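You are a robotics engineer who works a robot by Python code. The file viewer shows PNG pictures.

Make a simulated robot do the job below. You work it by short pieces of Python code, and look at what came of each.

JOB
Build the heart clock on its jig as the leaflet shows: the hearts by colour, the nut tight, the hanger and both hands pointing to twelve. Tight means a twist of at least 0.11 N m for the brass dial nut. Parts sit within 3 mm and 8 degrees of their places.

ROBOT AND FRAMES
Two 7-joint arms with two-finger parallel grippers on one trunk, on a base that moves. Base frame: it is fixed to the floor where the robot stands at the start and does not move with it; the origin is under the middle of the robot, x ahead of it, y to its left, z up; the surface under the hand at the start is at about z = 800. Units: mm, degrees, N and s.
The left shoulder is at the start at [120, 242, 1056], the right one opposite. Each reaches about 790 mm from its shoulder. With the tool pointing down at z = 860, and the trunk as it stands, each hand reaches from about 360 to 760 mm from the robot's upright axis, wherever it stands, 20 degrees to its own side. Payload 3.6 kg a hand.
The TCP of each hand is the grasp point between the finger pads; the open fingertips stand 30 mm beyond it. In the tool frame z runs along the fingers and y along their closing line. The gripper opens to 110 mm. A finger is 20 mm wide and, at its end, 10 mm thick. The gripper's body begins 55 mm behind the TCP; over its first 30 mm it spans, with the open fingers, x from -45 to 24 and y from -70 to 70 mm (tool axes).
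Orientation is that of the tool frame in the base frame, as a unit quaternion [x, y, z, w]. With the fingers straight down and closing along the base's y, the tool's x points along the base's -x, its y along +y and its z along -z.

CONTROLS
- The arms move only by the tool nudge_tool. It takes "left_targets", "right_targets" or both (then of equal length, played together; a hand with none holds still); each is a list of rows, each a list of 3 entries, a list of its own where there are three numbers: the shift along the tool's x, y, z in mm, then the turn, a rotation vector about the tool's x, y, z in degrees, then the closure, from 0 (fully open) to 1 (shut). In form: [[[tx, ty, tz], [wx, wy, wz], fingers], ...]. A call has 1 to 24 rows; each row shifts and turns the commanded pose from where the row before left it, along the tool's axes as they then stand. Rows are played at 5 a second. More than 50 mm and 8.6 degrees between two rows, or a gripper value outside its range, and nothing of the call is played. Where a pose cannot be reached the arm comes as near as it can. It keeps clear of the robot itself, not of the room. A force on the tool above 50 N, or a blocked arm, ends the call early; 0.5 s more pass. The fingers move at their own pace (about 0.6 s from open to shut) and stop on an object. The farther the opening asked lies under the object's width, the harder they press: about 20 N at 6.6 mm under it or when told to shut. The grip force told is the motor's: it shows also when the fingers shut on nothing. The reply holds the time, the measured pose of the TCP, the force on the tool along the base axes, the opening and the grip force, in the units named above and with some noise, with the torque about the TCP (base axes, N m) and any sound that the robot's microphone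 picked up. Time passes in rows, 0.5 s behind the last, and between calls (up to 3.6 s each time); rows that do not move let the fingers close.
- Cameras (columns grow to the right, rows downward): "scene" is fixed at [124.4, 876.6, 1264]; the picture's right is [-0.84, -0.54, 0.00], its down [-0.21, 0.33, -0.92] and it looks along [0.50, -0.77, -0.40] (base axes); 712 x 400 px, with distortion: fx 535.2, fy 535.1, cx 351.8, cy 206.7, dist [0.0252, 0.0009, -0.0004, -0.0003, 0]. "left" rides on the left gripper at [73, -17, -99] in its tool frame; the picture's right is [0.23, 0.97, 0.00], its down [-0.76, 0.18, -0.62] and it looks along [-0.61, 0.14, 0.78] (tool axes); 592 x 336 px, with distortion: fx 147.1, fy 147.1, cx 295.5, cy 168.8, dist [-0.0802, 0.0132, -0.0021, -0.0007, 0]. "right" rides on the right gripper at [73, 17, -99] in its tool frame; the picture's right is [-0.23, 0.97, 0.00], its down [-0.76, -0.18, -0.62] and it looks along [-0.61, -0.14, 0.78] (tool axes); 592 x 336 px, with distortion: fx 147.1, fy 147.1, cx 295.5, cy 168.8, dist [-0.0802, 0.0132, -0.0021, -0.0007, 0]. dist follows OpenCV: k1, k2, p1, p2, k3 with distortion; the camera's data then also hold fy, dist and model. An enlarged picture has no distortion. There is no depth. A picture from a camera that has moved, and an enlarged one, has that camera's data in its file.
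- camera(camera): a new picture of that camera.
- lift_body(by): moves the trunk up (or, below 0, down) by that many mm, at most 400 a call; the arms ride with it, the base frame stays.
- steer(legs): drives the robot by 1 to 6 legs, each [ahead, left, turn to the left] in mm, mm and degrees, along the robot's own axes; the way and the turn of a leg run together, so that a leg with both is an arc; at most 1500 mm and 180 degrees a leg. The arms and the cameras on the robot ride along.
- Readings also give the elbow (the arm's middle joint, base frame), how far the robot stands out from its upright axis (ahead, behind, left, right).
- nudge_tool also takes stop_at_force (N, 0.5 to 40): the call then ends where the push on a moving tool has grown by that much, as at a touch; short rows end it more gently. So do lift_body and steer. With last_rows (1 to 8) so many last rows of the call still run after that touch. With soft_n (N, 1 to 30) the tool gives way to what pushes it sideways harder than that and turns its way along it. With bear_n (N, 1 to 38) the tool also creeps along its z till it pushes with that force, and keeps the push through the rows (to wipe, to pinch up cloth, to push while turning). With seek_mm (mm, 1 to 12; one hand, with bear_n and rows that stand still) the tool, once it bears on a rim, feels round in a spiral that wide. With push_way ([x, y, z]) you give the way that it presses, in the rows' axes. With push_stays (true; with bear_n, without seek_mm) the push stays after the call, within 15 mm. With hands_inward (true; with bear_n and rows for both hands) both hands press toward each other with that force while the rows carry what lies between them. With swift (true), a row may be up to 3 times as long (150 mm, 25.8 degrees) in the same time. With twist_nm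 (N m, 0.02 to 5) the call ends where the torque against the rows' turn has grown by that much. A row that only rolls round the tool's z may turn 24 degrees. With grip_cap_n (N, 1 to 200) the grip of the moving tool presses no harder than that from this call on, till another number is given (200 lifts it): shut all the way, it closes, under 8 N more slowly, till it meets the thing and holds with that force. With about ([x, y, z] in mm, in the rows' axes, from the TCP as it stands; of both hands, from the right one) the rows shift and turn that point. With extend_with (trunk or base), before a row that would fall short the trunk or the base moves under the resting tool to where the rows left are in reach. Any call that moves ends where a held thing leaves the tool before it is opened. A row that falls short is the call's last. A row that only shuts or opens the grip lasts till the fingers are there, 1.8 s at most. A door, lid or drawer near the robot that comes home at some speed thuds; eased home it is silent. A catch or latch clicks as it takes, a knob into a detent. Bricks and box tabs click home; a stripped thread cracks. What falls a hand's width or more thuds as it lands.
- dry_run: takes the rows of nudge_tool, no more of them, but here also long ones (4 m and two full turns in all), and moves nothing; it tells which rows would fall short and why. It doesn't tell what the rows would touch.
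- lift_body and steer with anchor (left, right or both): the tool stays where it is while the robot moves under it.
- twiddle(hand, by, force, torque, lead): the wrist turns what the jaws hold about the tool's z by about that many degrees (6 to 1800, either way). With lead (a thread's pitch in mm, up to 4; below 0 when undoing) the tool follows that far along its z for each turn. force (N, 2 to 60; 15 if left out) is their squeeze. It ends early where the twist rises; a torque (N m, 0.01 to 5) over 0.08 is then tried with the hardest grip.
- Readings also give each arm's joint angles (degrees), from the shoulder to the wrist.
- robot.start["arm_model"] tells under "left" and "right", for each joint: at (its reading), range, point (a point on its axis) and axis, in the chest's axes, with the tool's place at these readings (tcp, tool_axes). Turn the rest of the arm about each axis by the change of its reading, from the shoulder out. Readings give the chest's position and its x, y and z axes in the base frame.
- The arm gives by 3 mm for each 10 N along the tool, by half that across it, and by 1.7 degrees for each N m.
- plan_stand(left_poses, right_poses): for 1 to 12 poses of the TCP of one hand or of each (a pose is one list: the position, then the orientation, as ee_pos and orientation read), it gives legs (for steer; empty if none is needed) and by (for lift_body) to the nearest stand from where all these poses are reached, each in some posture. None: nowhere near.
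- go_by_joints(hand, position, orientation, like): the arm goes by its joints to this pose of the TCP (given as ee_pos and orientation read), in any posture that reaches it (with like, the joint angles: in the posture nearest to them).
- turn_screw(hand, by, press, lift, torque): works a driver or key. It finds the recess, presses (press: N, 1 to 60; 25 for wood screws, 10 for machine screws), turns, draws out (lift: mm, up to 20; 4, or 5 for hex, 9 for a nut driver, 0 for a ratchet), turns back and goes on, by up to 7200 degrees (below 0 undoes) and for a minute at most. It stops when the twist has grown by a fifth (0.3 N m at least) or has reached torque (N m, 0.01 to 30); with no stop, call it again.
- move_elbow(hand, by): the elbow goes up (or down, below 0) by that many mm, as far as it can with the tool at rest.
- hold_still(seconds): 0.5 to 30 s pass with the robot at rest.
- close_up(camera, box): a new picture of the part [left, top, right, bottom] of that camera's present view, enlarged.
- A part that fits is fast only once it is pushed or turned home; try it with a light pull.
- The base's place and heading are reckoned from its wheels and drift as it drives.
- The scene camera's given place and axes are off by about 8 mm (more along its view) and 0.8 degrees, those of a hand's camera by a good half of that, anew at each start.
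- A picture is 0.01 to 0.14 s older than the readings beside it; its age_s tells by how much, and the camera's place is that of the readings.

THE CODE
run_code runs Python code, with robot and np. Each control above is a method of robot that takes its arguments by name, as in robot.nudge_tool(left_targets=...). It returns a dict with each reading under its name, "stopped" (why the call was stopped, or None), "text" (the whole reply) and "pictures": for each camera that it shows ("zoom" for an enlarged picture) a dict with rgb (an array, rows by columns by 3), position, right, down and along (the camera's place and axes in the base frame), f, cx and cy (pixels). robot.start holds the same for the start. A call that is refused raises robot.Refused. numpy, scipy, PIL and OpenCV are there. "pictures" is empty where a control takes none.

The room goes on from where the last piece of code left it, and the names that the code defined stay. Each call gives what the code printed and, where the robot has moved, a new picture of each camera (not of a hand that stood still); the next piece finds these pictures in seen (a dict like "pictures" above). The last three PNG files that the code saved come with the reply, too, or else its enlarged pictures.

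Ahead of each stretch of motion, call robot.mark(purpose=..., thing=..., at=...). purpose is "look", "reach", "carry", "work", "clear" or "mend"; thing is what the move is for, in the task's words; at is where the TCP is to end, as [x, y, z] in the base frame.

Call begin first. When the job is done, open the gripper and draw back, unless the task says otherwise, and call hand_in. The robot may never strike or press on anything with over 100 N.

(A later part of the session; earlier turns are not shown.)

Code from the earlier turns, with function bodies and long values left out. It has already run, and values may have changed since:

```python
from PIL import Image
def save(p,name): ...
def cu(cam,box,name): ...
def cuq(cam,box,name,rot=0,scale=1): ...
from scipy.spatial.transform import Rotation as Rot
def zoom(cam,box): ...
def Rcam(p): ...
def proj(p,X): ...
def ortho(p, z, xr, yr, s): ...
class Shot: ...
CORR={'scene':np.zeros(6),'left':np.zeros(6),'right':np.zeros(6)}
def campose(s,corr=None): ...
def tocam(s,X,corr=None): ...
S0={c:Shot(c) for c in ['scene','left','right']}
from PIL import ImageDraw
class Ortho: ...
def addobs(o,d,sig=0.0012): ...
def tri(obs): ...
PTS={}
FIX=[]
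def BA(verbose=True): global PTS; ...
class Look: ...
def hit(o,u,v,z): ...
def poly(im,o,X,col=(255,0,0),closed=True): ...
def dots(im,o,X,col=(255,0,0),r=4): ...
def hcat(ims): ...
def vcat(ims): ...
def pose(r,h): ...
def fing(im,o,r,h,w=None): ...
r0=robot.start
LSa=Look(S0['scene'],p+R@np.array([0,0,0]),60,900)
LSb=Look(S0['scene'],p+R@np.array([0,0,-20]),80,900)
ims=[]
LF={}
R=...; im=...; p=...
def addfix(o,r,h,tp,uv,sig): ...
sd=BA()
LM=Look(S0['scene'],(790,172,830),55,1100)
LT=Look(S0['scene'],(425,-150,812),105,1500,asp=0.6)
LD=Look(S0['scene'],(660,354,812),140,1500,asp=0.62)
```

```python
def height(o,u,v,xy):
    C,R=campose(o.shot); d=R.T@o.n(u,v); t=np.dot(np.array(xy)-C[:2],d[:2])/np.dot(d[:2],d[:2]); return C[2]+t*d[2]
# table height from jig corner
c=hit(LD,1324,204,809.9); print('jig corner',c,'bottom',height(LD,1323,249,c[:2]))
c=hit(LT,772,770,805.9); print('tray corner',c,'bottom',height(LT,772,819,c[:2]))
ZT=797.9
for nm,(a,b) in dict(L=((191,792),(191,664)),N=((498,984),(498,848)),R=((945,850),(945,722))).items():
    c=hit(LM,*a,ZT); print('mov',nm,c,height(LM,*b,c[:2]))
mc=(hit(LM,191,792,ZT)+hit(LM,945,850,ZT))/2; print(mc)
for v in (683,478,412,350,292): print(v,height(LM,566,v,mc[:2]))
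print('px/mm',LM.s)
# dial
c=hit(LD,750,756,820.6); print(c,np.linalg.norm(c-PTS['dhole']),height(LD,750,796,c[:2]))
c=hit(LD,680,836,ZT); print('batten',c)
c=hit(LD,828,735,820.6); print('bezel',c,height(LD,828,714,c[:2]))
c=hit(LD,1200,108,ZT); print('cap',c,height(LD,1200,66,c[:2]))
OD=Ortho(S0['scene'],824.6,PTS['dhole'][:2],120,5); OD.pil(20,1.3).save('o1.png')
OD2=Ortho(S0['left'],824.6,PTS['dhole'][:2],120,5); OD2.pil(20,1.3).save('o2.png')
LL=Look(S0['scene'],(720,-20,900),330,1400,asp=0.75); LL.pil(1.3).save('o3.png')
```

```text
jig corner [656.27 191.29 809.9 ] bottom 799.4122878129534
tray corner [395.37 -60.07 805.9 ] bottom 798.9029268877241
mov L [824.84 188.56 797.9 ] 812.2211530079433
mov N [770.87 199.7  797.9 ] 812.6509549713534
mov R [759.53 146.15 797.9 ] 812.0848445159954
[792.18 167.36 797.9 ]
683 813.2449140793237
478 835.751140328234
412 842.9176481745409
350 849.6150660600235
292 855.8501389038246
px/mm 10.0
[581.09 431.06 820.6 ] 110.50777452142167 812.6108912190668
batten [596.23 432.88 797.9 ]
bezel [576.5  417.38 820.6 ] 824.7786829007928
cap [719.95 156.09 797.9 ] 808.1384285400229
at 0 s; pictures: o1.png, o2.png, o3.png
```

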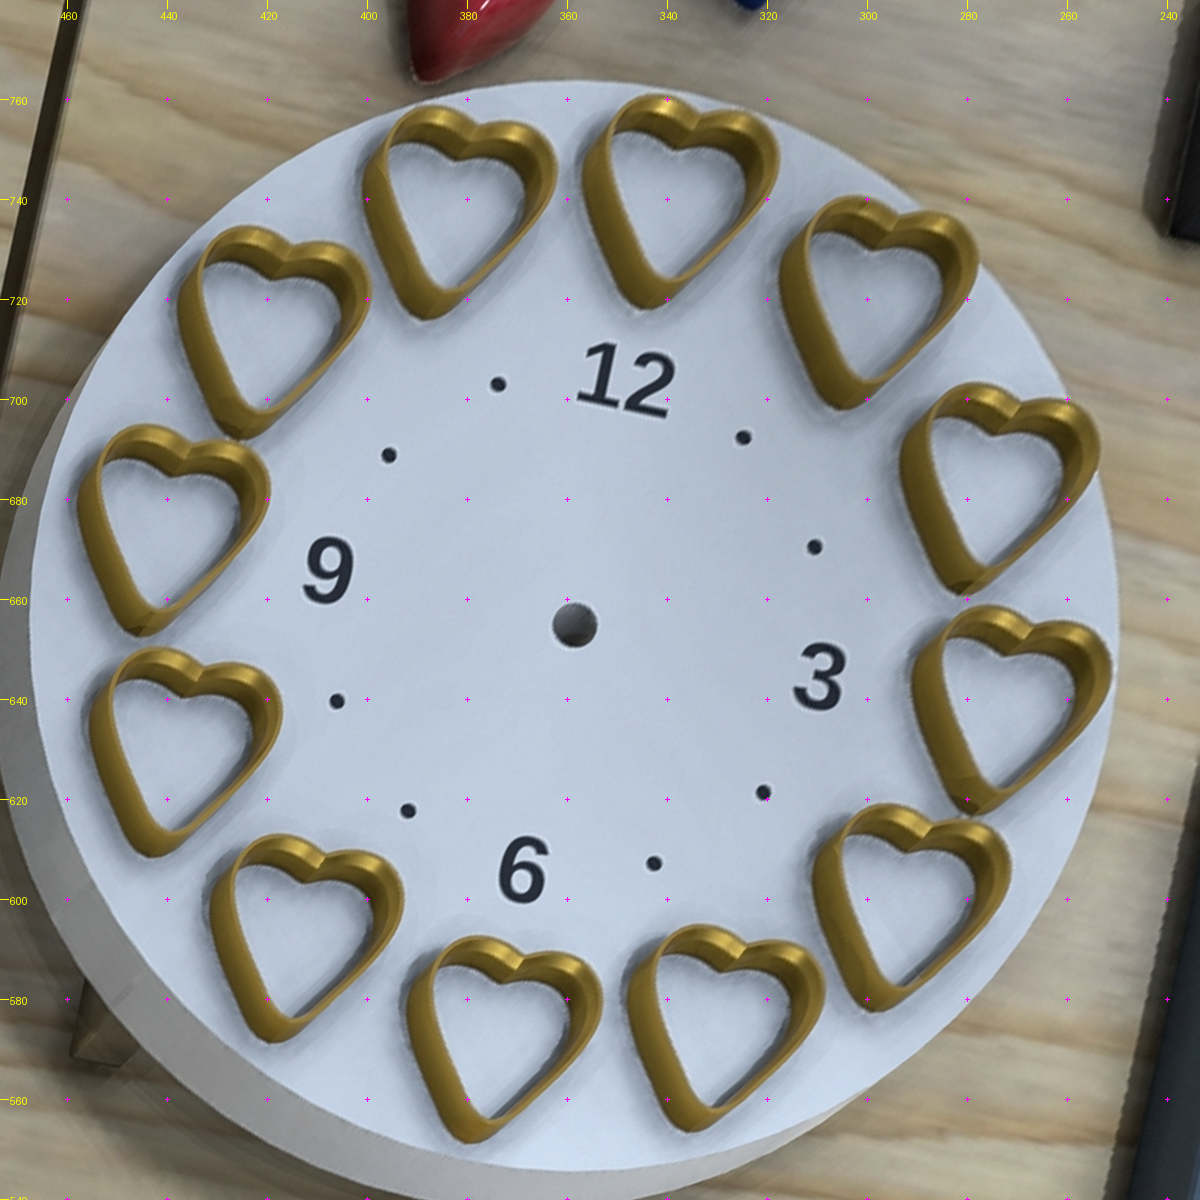

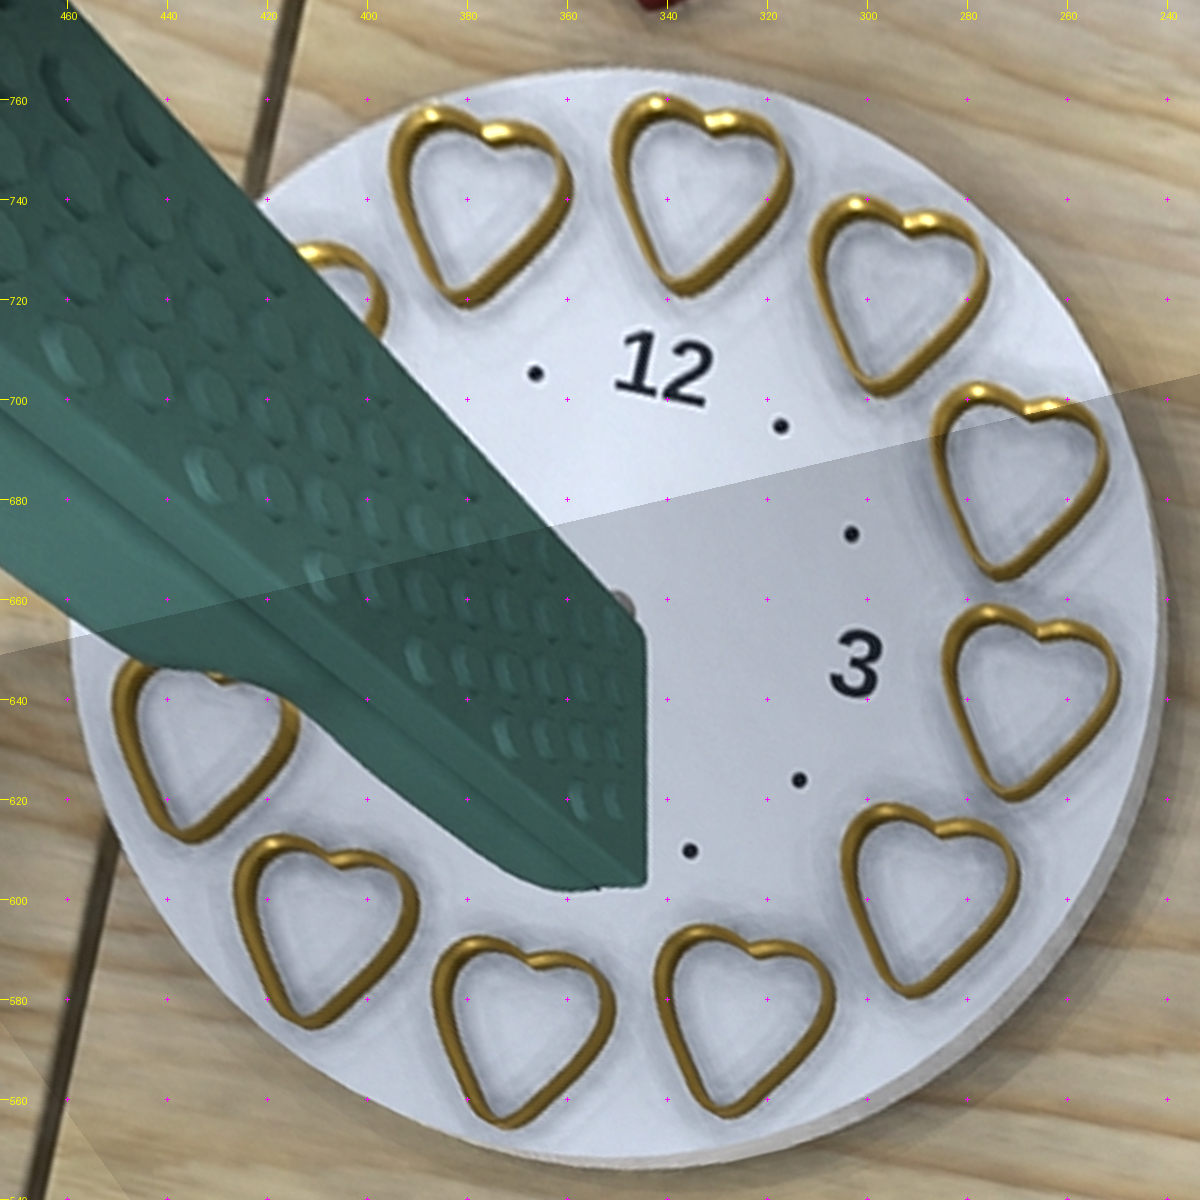

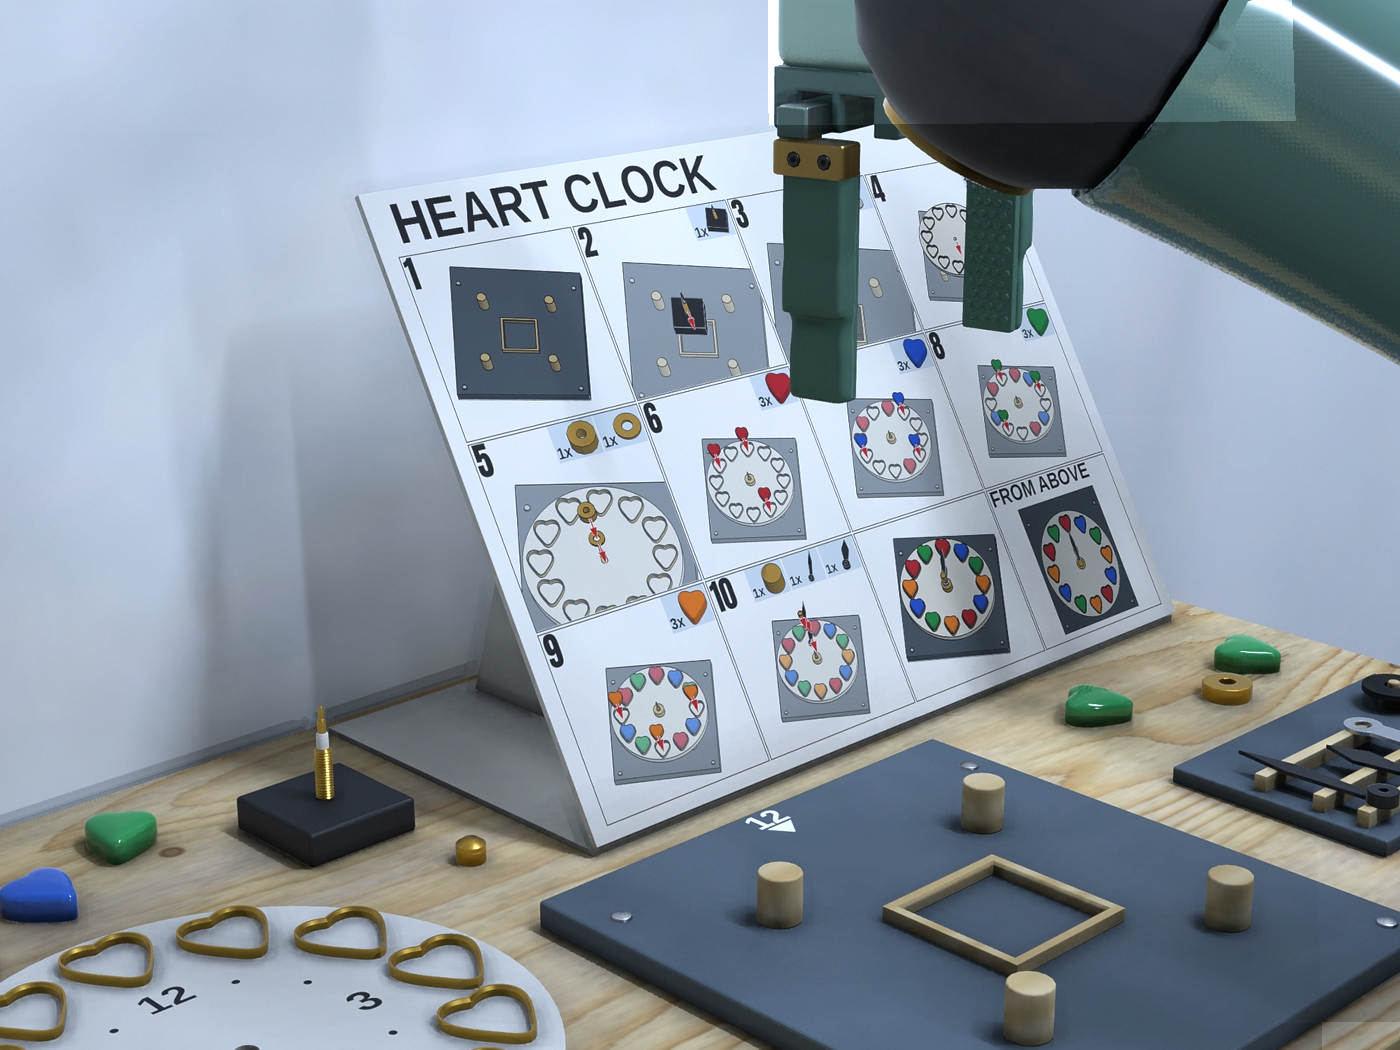

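```python
ZT=799.3
TH=-12.25
e12=np.array([np.cos(np.radians(TH)),np.sin(np.radians(TH)),0]); e9=np.array([-e12[1],e12[0],0]); ez=np.array([0,0,1.])
J=np.mean([PTS[k] for k in ['pFL','pFR','pNL','pNR']],0); print('J',J,np.mean([PTS[k] for k in ['fFL','fFR','fNL','fNR']],0))
def hitplane(o,u,v,P,n):
    C,R=campose(o.shot); d=R.T@o.n(u,v); return C+d*np.dot(P-C,n)/np.dot(d,n)
bl=hit(LL,592,856,ZT); br=hit(LL,1171,621,ZT); print('leaflet bottom',bl,br,'top',hitplane(LL,358,194,bl,e9))
print('foot',hit(LL,335,718,ZT+3),'wall',hit(LL,0,832,ZT),hit(LL,470,678,ZT))
for nm,(a,b) in dict(L=((191,792),(191,664)),N=((498,984),(498,848)),R=((945,850),(945,722))).items():
    c=hit(LM,*a,ZT); print('mov',nm,c,height(LM,*b,c[:2]))
print('cap',hit(LD,1200,108,ZT))
def Rdown(yaw,tilt=0,tiltdir=None):
    # yaw 0: closing along base y, tool x = -x (camera toward the robot). tilt leans the fingertips toward azimuth tiltdir
    R=Rot.from_euler('z',yaw,degrees=True)*Rot.from_quat([0,1,0,0])
    if tilt:
        a=np.radians(yaw if tiltdir is None else tiltdir); ax=np.array([np.sin(a),-np.cos(a),0])
        R=Rot.from_rotvec(ax*np.radians(tilt))*R
    return R.as_matrix()
def P7(p,R): return [float(x) for x in p]+[float(x) for x in Rot.from_matrix(R).as_quat()]
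def ps(l=None,r=None):
    kw={}
    if l: kw['left_poses']=l
    if r: kw['right_poses']=r
    x=robot.plan_stand(**kw); print(x['text']); return x
print(Rdown(0,20)@[0,0,1])
x=ps([P7((790,170,831),Rdown(-12))])
x=ps([P7((840,225,831),Rdown(-12)),P7((810,345,831),Rdown(-12))])
D=PTS['dhole']
x=ps([P7(D+e9*110+ez*20,Rdown(-12))],[P7(D-e9*110+ez*20,Rdown(-12))])
x=ps([P7(D+e9*110+ez*20,Rdown(-12)),P7(J+e9*110+ez*30,Rdown(-12))],[P7(D-e9*110+ez*20,Rdown(-12)),P7(J-e9*110+ez*30,Rdown(-12))])
x=ps([P7((840,225,831),Rdown(-12)),P7((810,345,831),Rdown(-12)),P7(D+e9*110+ez*20,Rdown(-12)),P7(J+e9*110+ez*30,Rdown(-12))],[P7(D-e9*110+ez*20,Rdown(-12)),P7(J-e9*110+ez*30,Rdown(-12)),P7((330,-157,831),Rdown(-12)),P7((355,-56,831),Rdown(-12)),P7((530,-240,831),Rdown(-12))])
```

```text
J [494.64 103.12 831.1 ] [494.72 103.18 816.38]
leaflet bottom [676.97 127.73 799.3 ] [ 586.89 -279.03  799.3 ] top [ 820.85   96.49 1064.52]
foot [866.14  78.89 802.3 ] wall [905.8  251.55 799.3 ] [849.58  -4.05 799.3 ]
mov L [822.67 190.7  799.3 ] 813.5770960448287
mov N [768.87 201.8  799.3 ] 814.0055757844461
mov R [757.56 148.41 799.3 ] 813.4412068863103
cap [718.11 158.32 799.3 ]
[ 0.34  0.   -0.94]
legs: [[75.0, 0.0, 0.0], [0.0, 0.0, -30.0]]
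by: 0.0
legs: [[150.0, 150.0, 0.0], [0.0, 0.0, -30.0]]
by: 0.0
legs: [[150.0, 225.0, 0.0]]
by: 0.0
legs: [[75.0, 225.0, 0.0]]
by: -100.0
legs: [[225.0, 300.0, 0.0], [0.0, 0.0, -30.0]]
by: 100.0
at 0 s; pictures: scene
```

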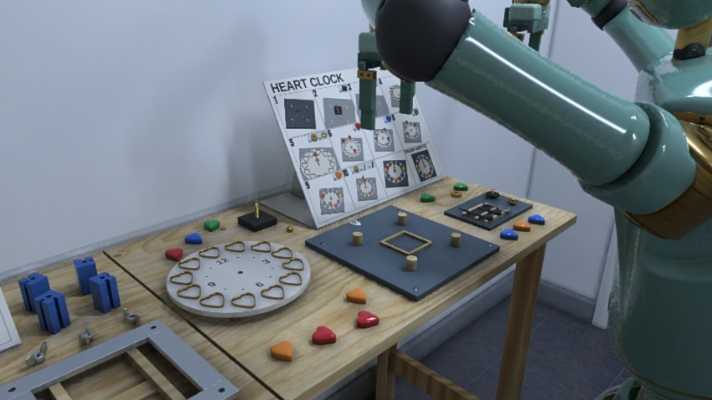

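```python
Look(S0['right'],(250,0,300),700,1200,up=(1,0,0),asp=0.7).pil(2.0,0.7).save('o1.png')
Look(S0['scene'],(200,-50,650),450,1200,asp=0.9).pil(1.8,0.7).save('o2.png')
Look(S0['left'],(400,500,300),900,1200,up=(1,0,0),asp=0.7).pil(2.0,0.6).save('o3.png')
```

```text
at 0 s; pictures: o1.png, o2.png, o3.png
```

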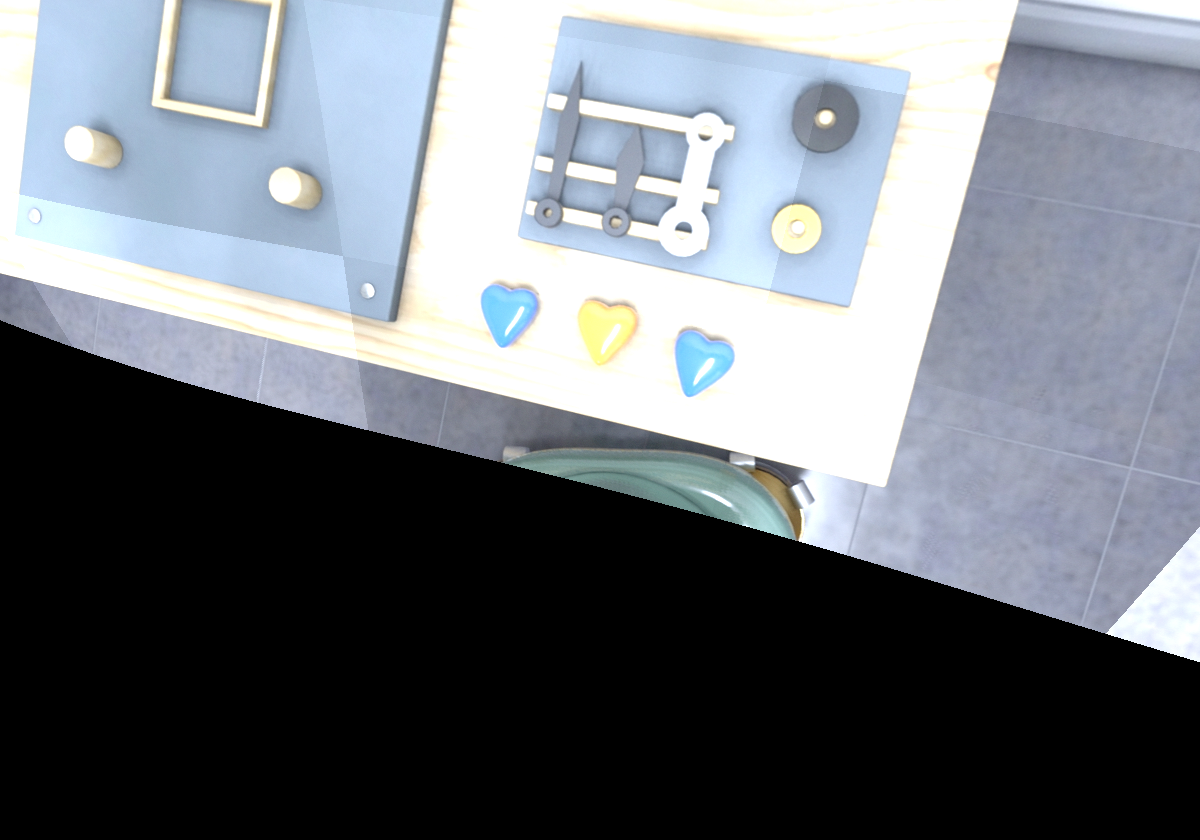

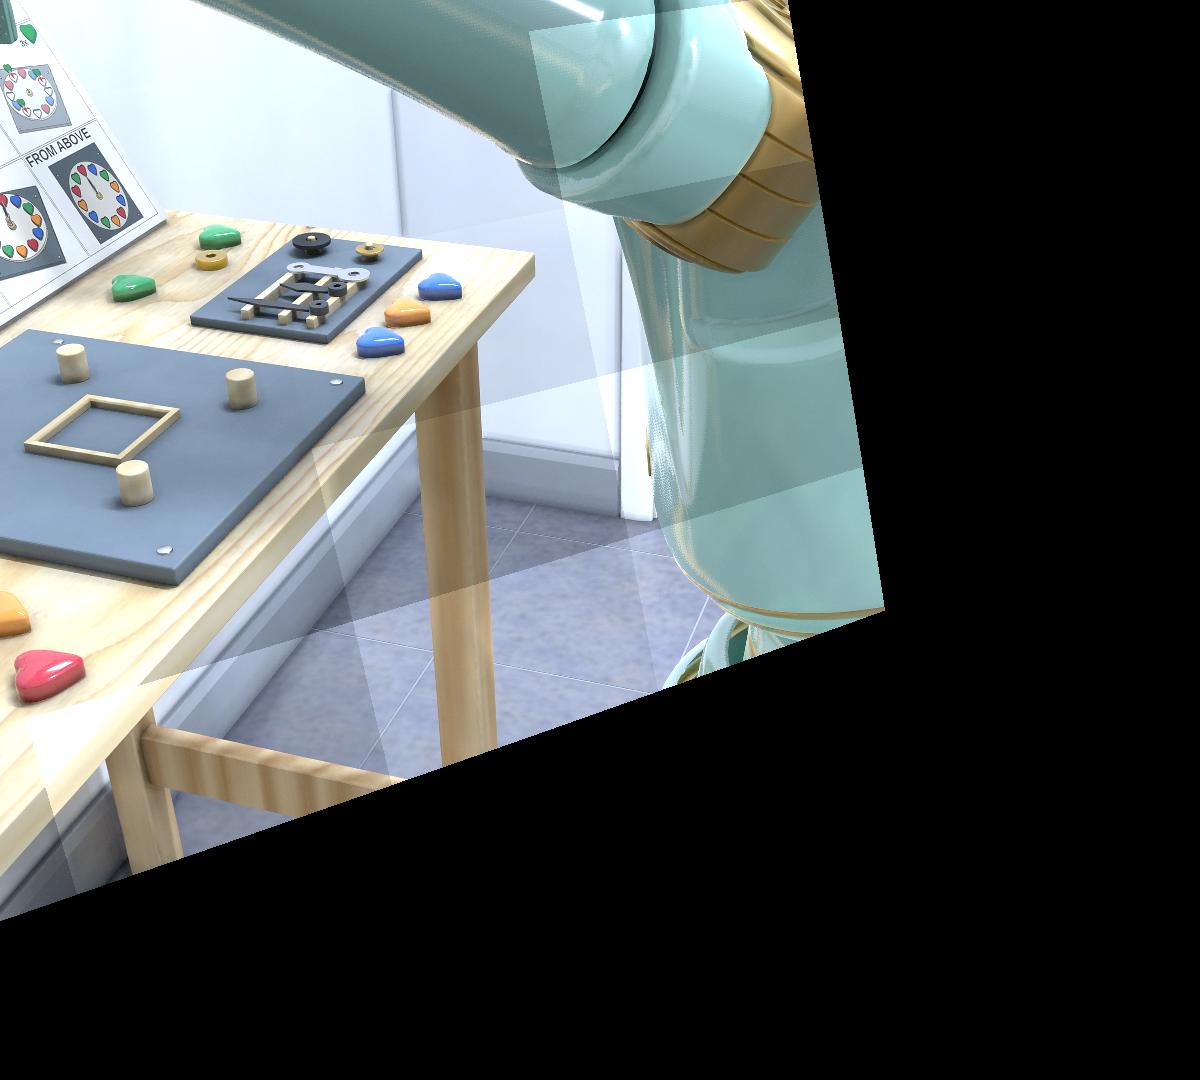

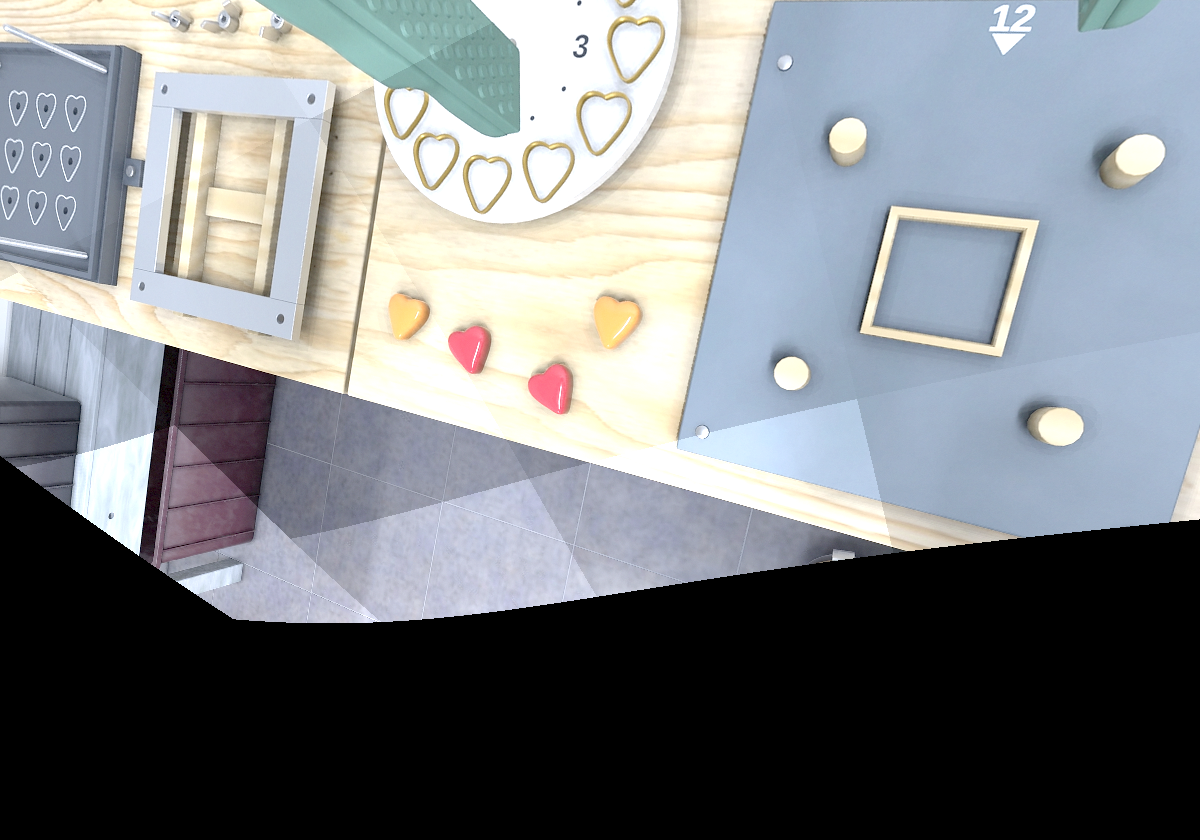

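```python
p,R=pose(r0,'right')
T=lambda X:(X-p)@R
a=hitplane(LSb,490,305,p+R[:,0]*24,R[:,0]); print(T(a),T(hitplane(LSb,640,255,p+R[:,0]*24,R[:,0])),T(hitplane(LSb,490,192,p+R[:,0]*24,R[:,0])))
print(T(hitplane(LSb,228,300,a,R[:,1])),T(hitplane(LSb,230,25,a,R[:,1])))
print([T(hitplane(LSb,u,v,p-R[:,0]*45,R[:,0])) for u,v in [(177,60),(177,255)]])
LG=Look(S0['scene'],p+R@np.array([0,0,-80]),130,1100); LG.pil(1.3).save('o1.png')
p,R=pose(r0,'left')
LG2=Look(S0['right'],p+R@np.array([0,0,-100]),260,1100); LG2.pil(1.3).save('o2.png')
AM=robot.start['arm_model']
def fk(h,q):
    m=AM[h]; Rr=np.eye(3); t=np.zeros(3); pts=[];axs=[]
    for i in range(7):
        a=np.array(m['axis'][i]);a=a/np.linalg.norm(a); c=np.array(m['point'][i])
        pts.append(Rr@c+t); axs.append(Rr@a)
        Ri=Rot.from_rotvec(a*np.radians(q[i]-m['at'][i])).as_matrix()
        t=t+Rr@(c-Ri@c); Rr=Rr@Ri
    return Rr@np.array(m['tcp'])+t, Rr@np.array(m['tool_axes']).T, np.array(pts),np.array(axs)
CP=np.array(r0['chest position']); CA=np.array(r0['chest axes']).T
for h in ['left','right']:
    pp,RR,pts,axs=fk(h,r0[h+'_joint angles']); print(CP+CA@pp,CA@RR,'\n',CP+pts@CA.T, np.linalg.norm(pts[3]-pts[1]),np.linalg.norm(pts[5]-pts[3]))
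```

```text
[ 24.    62.27 -54.6 ] [ 24.   -44.78 -54.88] [ 24.    62.28 -73.42]
[-21.56  62.27 -54.45] [ -21.     62.27 -100.62]
[array([-45.  ,  16.03, -92.37]), array([-45.  ,  16.61, -58.13])]
[ 509.56  163.99 1079.34] [[-1.  0.  0.]
 [ 0.  1.  0.]
 [-0.  0. -1.]] 
 [[ 121.55  173.7  1056.18]
 [ 121.55  241.7  1056.18]
 [ 185.25  295.25 1099.09]
 [ 349.59  396.51 1205.34]
 [ 415.05  332.01 1235.19]
 [ 509.44  163.87 1269.32]
 [ 509.48  163.91 1214.29]] 313.40258569764137 289.4244276851828
[ 414.89 -203.89 1107.1 ] [[-1.  0. -0.]
 [ 0.  1.  0.]
 [ 0.  0. -1.]] 
 [[ 121.55 -173.7  1056.18]
 [ 121.55 -241.7  1056.18]
 [ 172.24 -310.81 1093.77]
 [ 306.74 -452.44 1195.78]
 [ 355.54 -381.3  1239.21]
 [ 415.   -203.87 1297.11]
 [ 414.94 -203.85 1242.08]] 313.3710579914294 289.43645051959396
at 0 s; pictures: o1.png, o2.png
```

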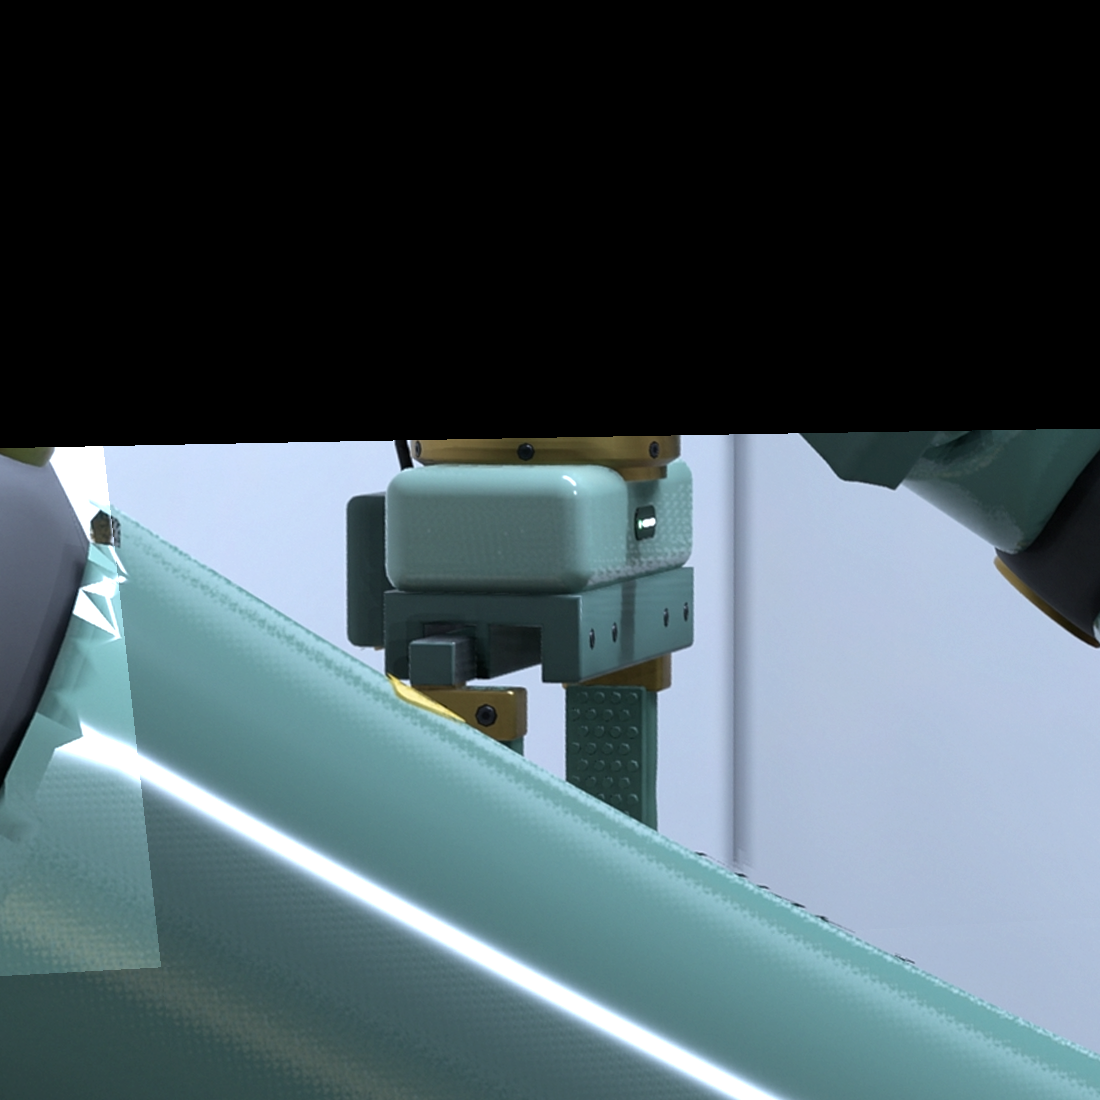

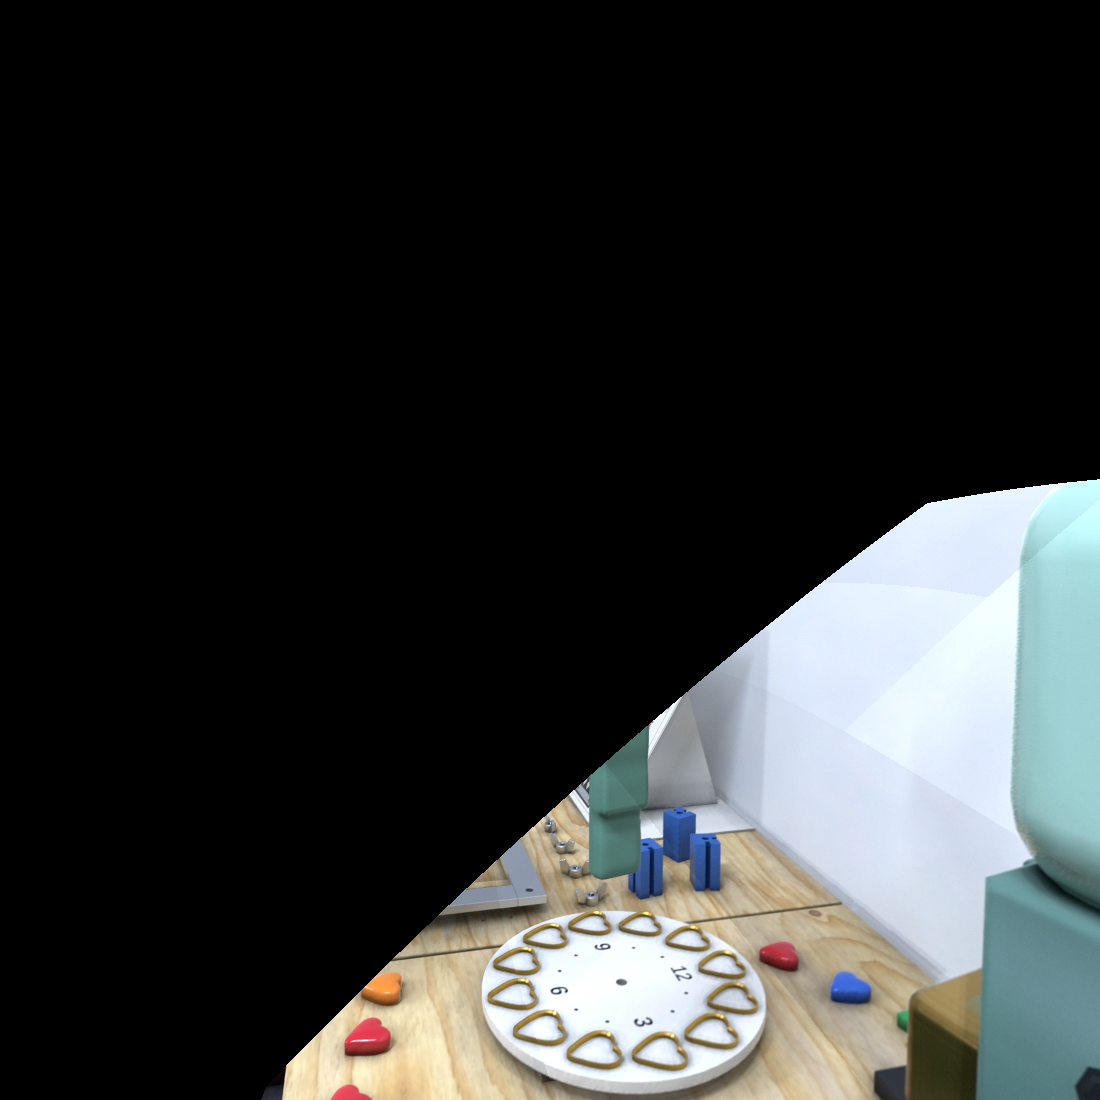

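```python
def rod(a,t):
    K=np.array([[0,-a[2],a[1]],[a[2],0,-a[0]],[-a[1],a[0],0]]); return np.eye(3)+np.sin(t)*K+(1-np.cos(t))*K@K
AX={h:[np.array(a)/np.linalg.norm(a) for a in AM[h]['axis']] for h in AM}
PT={h:np.array(AM[h]['point']) for h in AM}
def wrap(a): return (a+180)%360-180
def sub1(a,u,v):
    u=u-a*(a@u);v=v-a*(a@v); return np.arctan2(a@np.cross(u,v),u@v)
def sub2(a1,a2,u,v):
    # rod(a1,t1) rod(a2,t2) u = v
    c=a1@a2; al=(c*(a2@u)-a1@v)/(c*c-1); be=(c*(a1@v)-a2@u)/(c*c-1); cr=np.cross(a1,a2)
    g2=(u@u-al*al-be*be-2*al*be*c)/(cr@cr)
    if g2<0: return []
    return [(sub1(a1,z,v),sub1(a2,u,z)) for z in (al*a1+be*a2+s*np.sqrt(g2)*cr for s in (1,-1))]
def rot3(a1,a2,a3,Rt):
    out=[]
    for t1,t2 in sub2(a1,a2,a3,Rt@a3):
        M=(rod(a1,t1)@rod(a2,t2)).T@Rt; u=np.cross(a3,a2); out.append((t1,t2,sub1(a3,u,M@u)))
    return out
def ik(h,p,R,sw):
    # p,R in chest frame; sw: swivel deg, 0 = elbow up, + outward
    m=AM[h];A=AX[h];S=PT[h][1];E0=PT[h][3];W0=PT[h][5]; R0=np.array(m['tool_axes']).T
    W=p-R[:,2]*190; d=np.linalg.norm(W-S); at=np.array(m['at']); rg=np.array(m['range'])
    ts=np.radians(np.linspace(2,144,143)-at[3]); 
    if not hasattr(ik,h): setattr(ik,h,np.array([np.linalg.norm(E0+rod(A[3],t)@(W0-E0)-S) for t in ts]))
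    ds=getattr(ik,h); k=np.argmax(ds)
    if d>ds[k] or d<ds[-1]: return []
    t4=np.interp(-d,-ds[k:],ts[k:]); W1=E0+rod(A[3],t4)@(W0-E0)
    def fr(w,e):
        x=w/np.linalg.norm(w); y=e-x*(x@e); y/=np.linalg.norm(y); return np.array([x,y,np.cross(x,y)]).T
    x=(W-S)/d; up=CA.T@ez; e=rod(x,np.radians(sw)*(-1 if h=='left' else 1))@up
    Rs=fr(W-S,e)@fr(W1-S,E0-S).T
    out=[]
    for s in rot3(A[0],A[1],A[2],Rs):
        Rw=(Rs@rod(A[3],t4)).T@R@R0.T
        for w in rot3(A[4],A[5],A[6],Rw):
            q=at+np.degrees([*s,t4,*w]); q=wrap(q)
            out.append(q)
    return [q for q in out if rg[0,0]-30<q[0]<rg[0,1]+30 and -50<q[1]<170]
def T2W(xp,yp,z): return e12*xp+e9*yp+ez*z
def W2T(P): return np.array([P@e12,P@e9,P[2]])
def tochest(P,R,stand):
    # stand=(x,y,heading) in world
    Rb=Rot.from_euler('z',stand[2],degrees=True).as_matrix()
    pl=Rb.T@(P-np.array([stand[0],stand[1],0])); return CA.T@(pl-CP),CA.T@Rb.T@R
for h in ['left','right']:
    p,R=pose(r0,h); print(h,r0[h+'_joint angles'])
    for sw in (40,55,70): print(sw,[np.round(q) for q in ik(h,*tochest(p,R,(0,0,0)),sw)])
st=(*T2W(80,250,0)[:2],TH); print(st)
KP={'left':dict(mov=(736,333,832),green=(775,400,834),red=(720,510,834),cap=(668,307,832),dial=(570,596,836),dialJ=(461,316,856),J=(461,206,875),h12=(546,206,874),h6=(376,206,874),r1=(357,415,834),o1=(385,540,834)),
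    'right':dict(hang=(437,-60,845),dial=(570,376,836),dialJ=(461,96,856),J=(461,206,875),h12=(546,206,874),h6=(376,206,874),b1=(358,20,834),b2=(358,-83,834),g2=(570,-120,834))}
for h in KP:
    for n,P in KP[h].items():
        sol=ik(h,*tochest(T2W(*P),Rdown(TH),st),50)
        print(h,n,[np.round(q).astype(int).tolist() for q in sol if -66<q[0]<170])
```

```text
left [140.3, 34.9, -97.2, 94.8, 162.3, -124.5, 104.2]
40 [array([ 168.,   22., -138.,   95.,  172.,  -93.,   69.]), array([ 168.,   22., -138.,   95.,  -63.,   93., -167.]), array([-12., 158.,  42.,  95., 172., -93.,  69.]), array([ -12.,  158.,   42.,   95.,  -63.,   93., -167.])]
55 [array([ 159.,   29., -124.,   95.,  166., -103.,   82.]), array([ 159.,   29., -124.,   95.,  -79.,  103., -162.]), array([ -21.,  151.,   56.,   95.,  166., -103.,   82.]), array([ -21.,  151.,   56.,   95.,  -79.,  103., -162.])]
70 [array([ 148.,   34., -107.,   95.,  163., -116.,   96.]), array([ 148.,   34., -107.,   95.,  -95.,  116., -161.]), array([ -32.,  146.,   73.,   95.,  163., -116.,   96.]), array([ -32.,  146.,   73.,   95.,  -95.,  116., -161.])]
right [142.9, 47.6, -86.5, 112.7, -105.7, 136.7, -160.0]
40 [array([  7., 150.,  35., 113., 178., -95.,  70.]), array([   7.,  150.,   35.,  113.,  -59.,   95., -167.])]
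55 [array([ 177.,   39., -130.,  113.,  174., -105.,   85.]), array([ 177.,   39., -130.,  113.,  -72.,  105., -161.]), array([  -3.,  141.,   50.,  113.,  174., -105.,   85.]), array([  -3.,  141.,   50.,  113.,  -72.,  105., -161.])]
70 [array([ 163.,   45., -112.,  113.,  173., -117.,  101.]), array([ 163.,   45., -112.,  113.,  -86.,  117., -158.]), array([ -17.,  135.,   68.,  113.,  173., -117.,  101.]), array([ -17.,  135.,   68.,  113.,  -86.,  117., -158.])]
(np.float64(131.22290655612585), np.float64(227.33356284315403), -12.25)
left mov [[120, 4, -129, 55, 148, -81, 63], [120, 4, -129, 55, -78, 81, -163]]
left green [[116, 6, -130, 42, 152, -87, 52], [116, 6, -130, 42, -78, 87, -179]]
left red [[127, 28, -136, 72, 143, -75, 50], [127, 28, -136, 72, -79, 75, -172], [-53, 152, 44, 72, 143, -75, 50], [-53, 152, 44, 72, -79, 75, -172]]
left cap [[126, 7, -128, 78, 140, -73, 76], [126, 7, -128, 78, -80, 73, -144]]
left dial [[152, 50, -159, 112, 126, -63, 56], [152, 50, -159, 112, -88, 63, -158], [-28, 130, 21, 112, 126, -63, 56], [-28, 130, 21, 112, -88, 63, -158]]
left dialJ [[141, 15, -124, 129, 122, -61, 114], [141, 15, -124, 129, -91, 61, -99], [-39, 165, 56, 129, 122, -61, 114], [-39, 165, 56, 129, -91, 61, -99]]
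left J [[138, -2, -115, 112, 133, -67, 117], [138, -2, -115, 112, -84, 67, -100]]
left h12 [[134, -1, -119, 95, 139, -72, 102], [134, -1, -119, 95, -81, 72, -118]]
left h6 [[141, -6, -109, 124, 128, -64, 135], [141, -6, -109, 124, -87, 64, -80]]
left r1 []
left o1 []
right hang [[-7, 127, 5, 143, 110, -58, 76], [-7, 127, 5, 143, -101, 58, -135]]
right dial [[125, -17, -121, 71, 143, -76, 97], [125, -17, -121, 71, -79, 76, -125]]
right dialJ [[147, 30, -136, 137, 117, -60, 105], [147, 30, -136, 137, -95, 60, -107], [-33, 150, 44, 137, 117, -60, 105], [-33, 150, 44, 137, -95, 60, -107]]
right J [[142, 13, -121, 126, 127, -64, 114], [142, 13, -121, 126, -87, 64, -100], [-38, 167, 59, 126, 127, -64, 114], [-38, 167, 59, 126, -87, 64, -100]]
right h12 [[138, 12, -124, 109, 134, -68, 98], [138, 12, -124, 109, -83, 68, -119], [-42, 168, 56, 109, 134, -68, 98], [-42, 168, 56, 109, -83, 68, -119]]
right h6 [[143, 9, -114, 139, 121, -61, 134], [143, 9, -114, 139, -92, 61, -79]]
right b1 []
right b2 []
right g2 [[154, 52, -162, 110, 127, -63, 51], [154, 52, -162, 110, -88, 63, -163], [-26, 128, 18, 110, 127, -63, 51], [-26, 128, 18, 110, -88, 63, -163]]
at 0 s; pictures: none, as the robot has not moved
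```

```python
OH=Ortho(S0['right'],806.5,(340,-107),(35,75),10); OH.pil(10,1.2).save('o1.png')
OT=Ortho(S0['right'],816.3,(432,-150),(60,90),8.5); OT.pil(10,1.3,0.8).save('o2.png')
L1=Look(S0['scene'],(462,390,805),85,1500,asp=0.6); L1.pil(1.3).save('o3.png')
```

```text
at 0 s; pictures: o1.png, o2.png, o3.png
```

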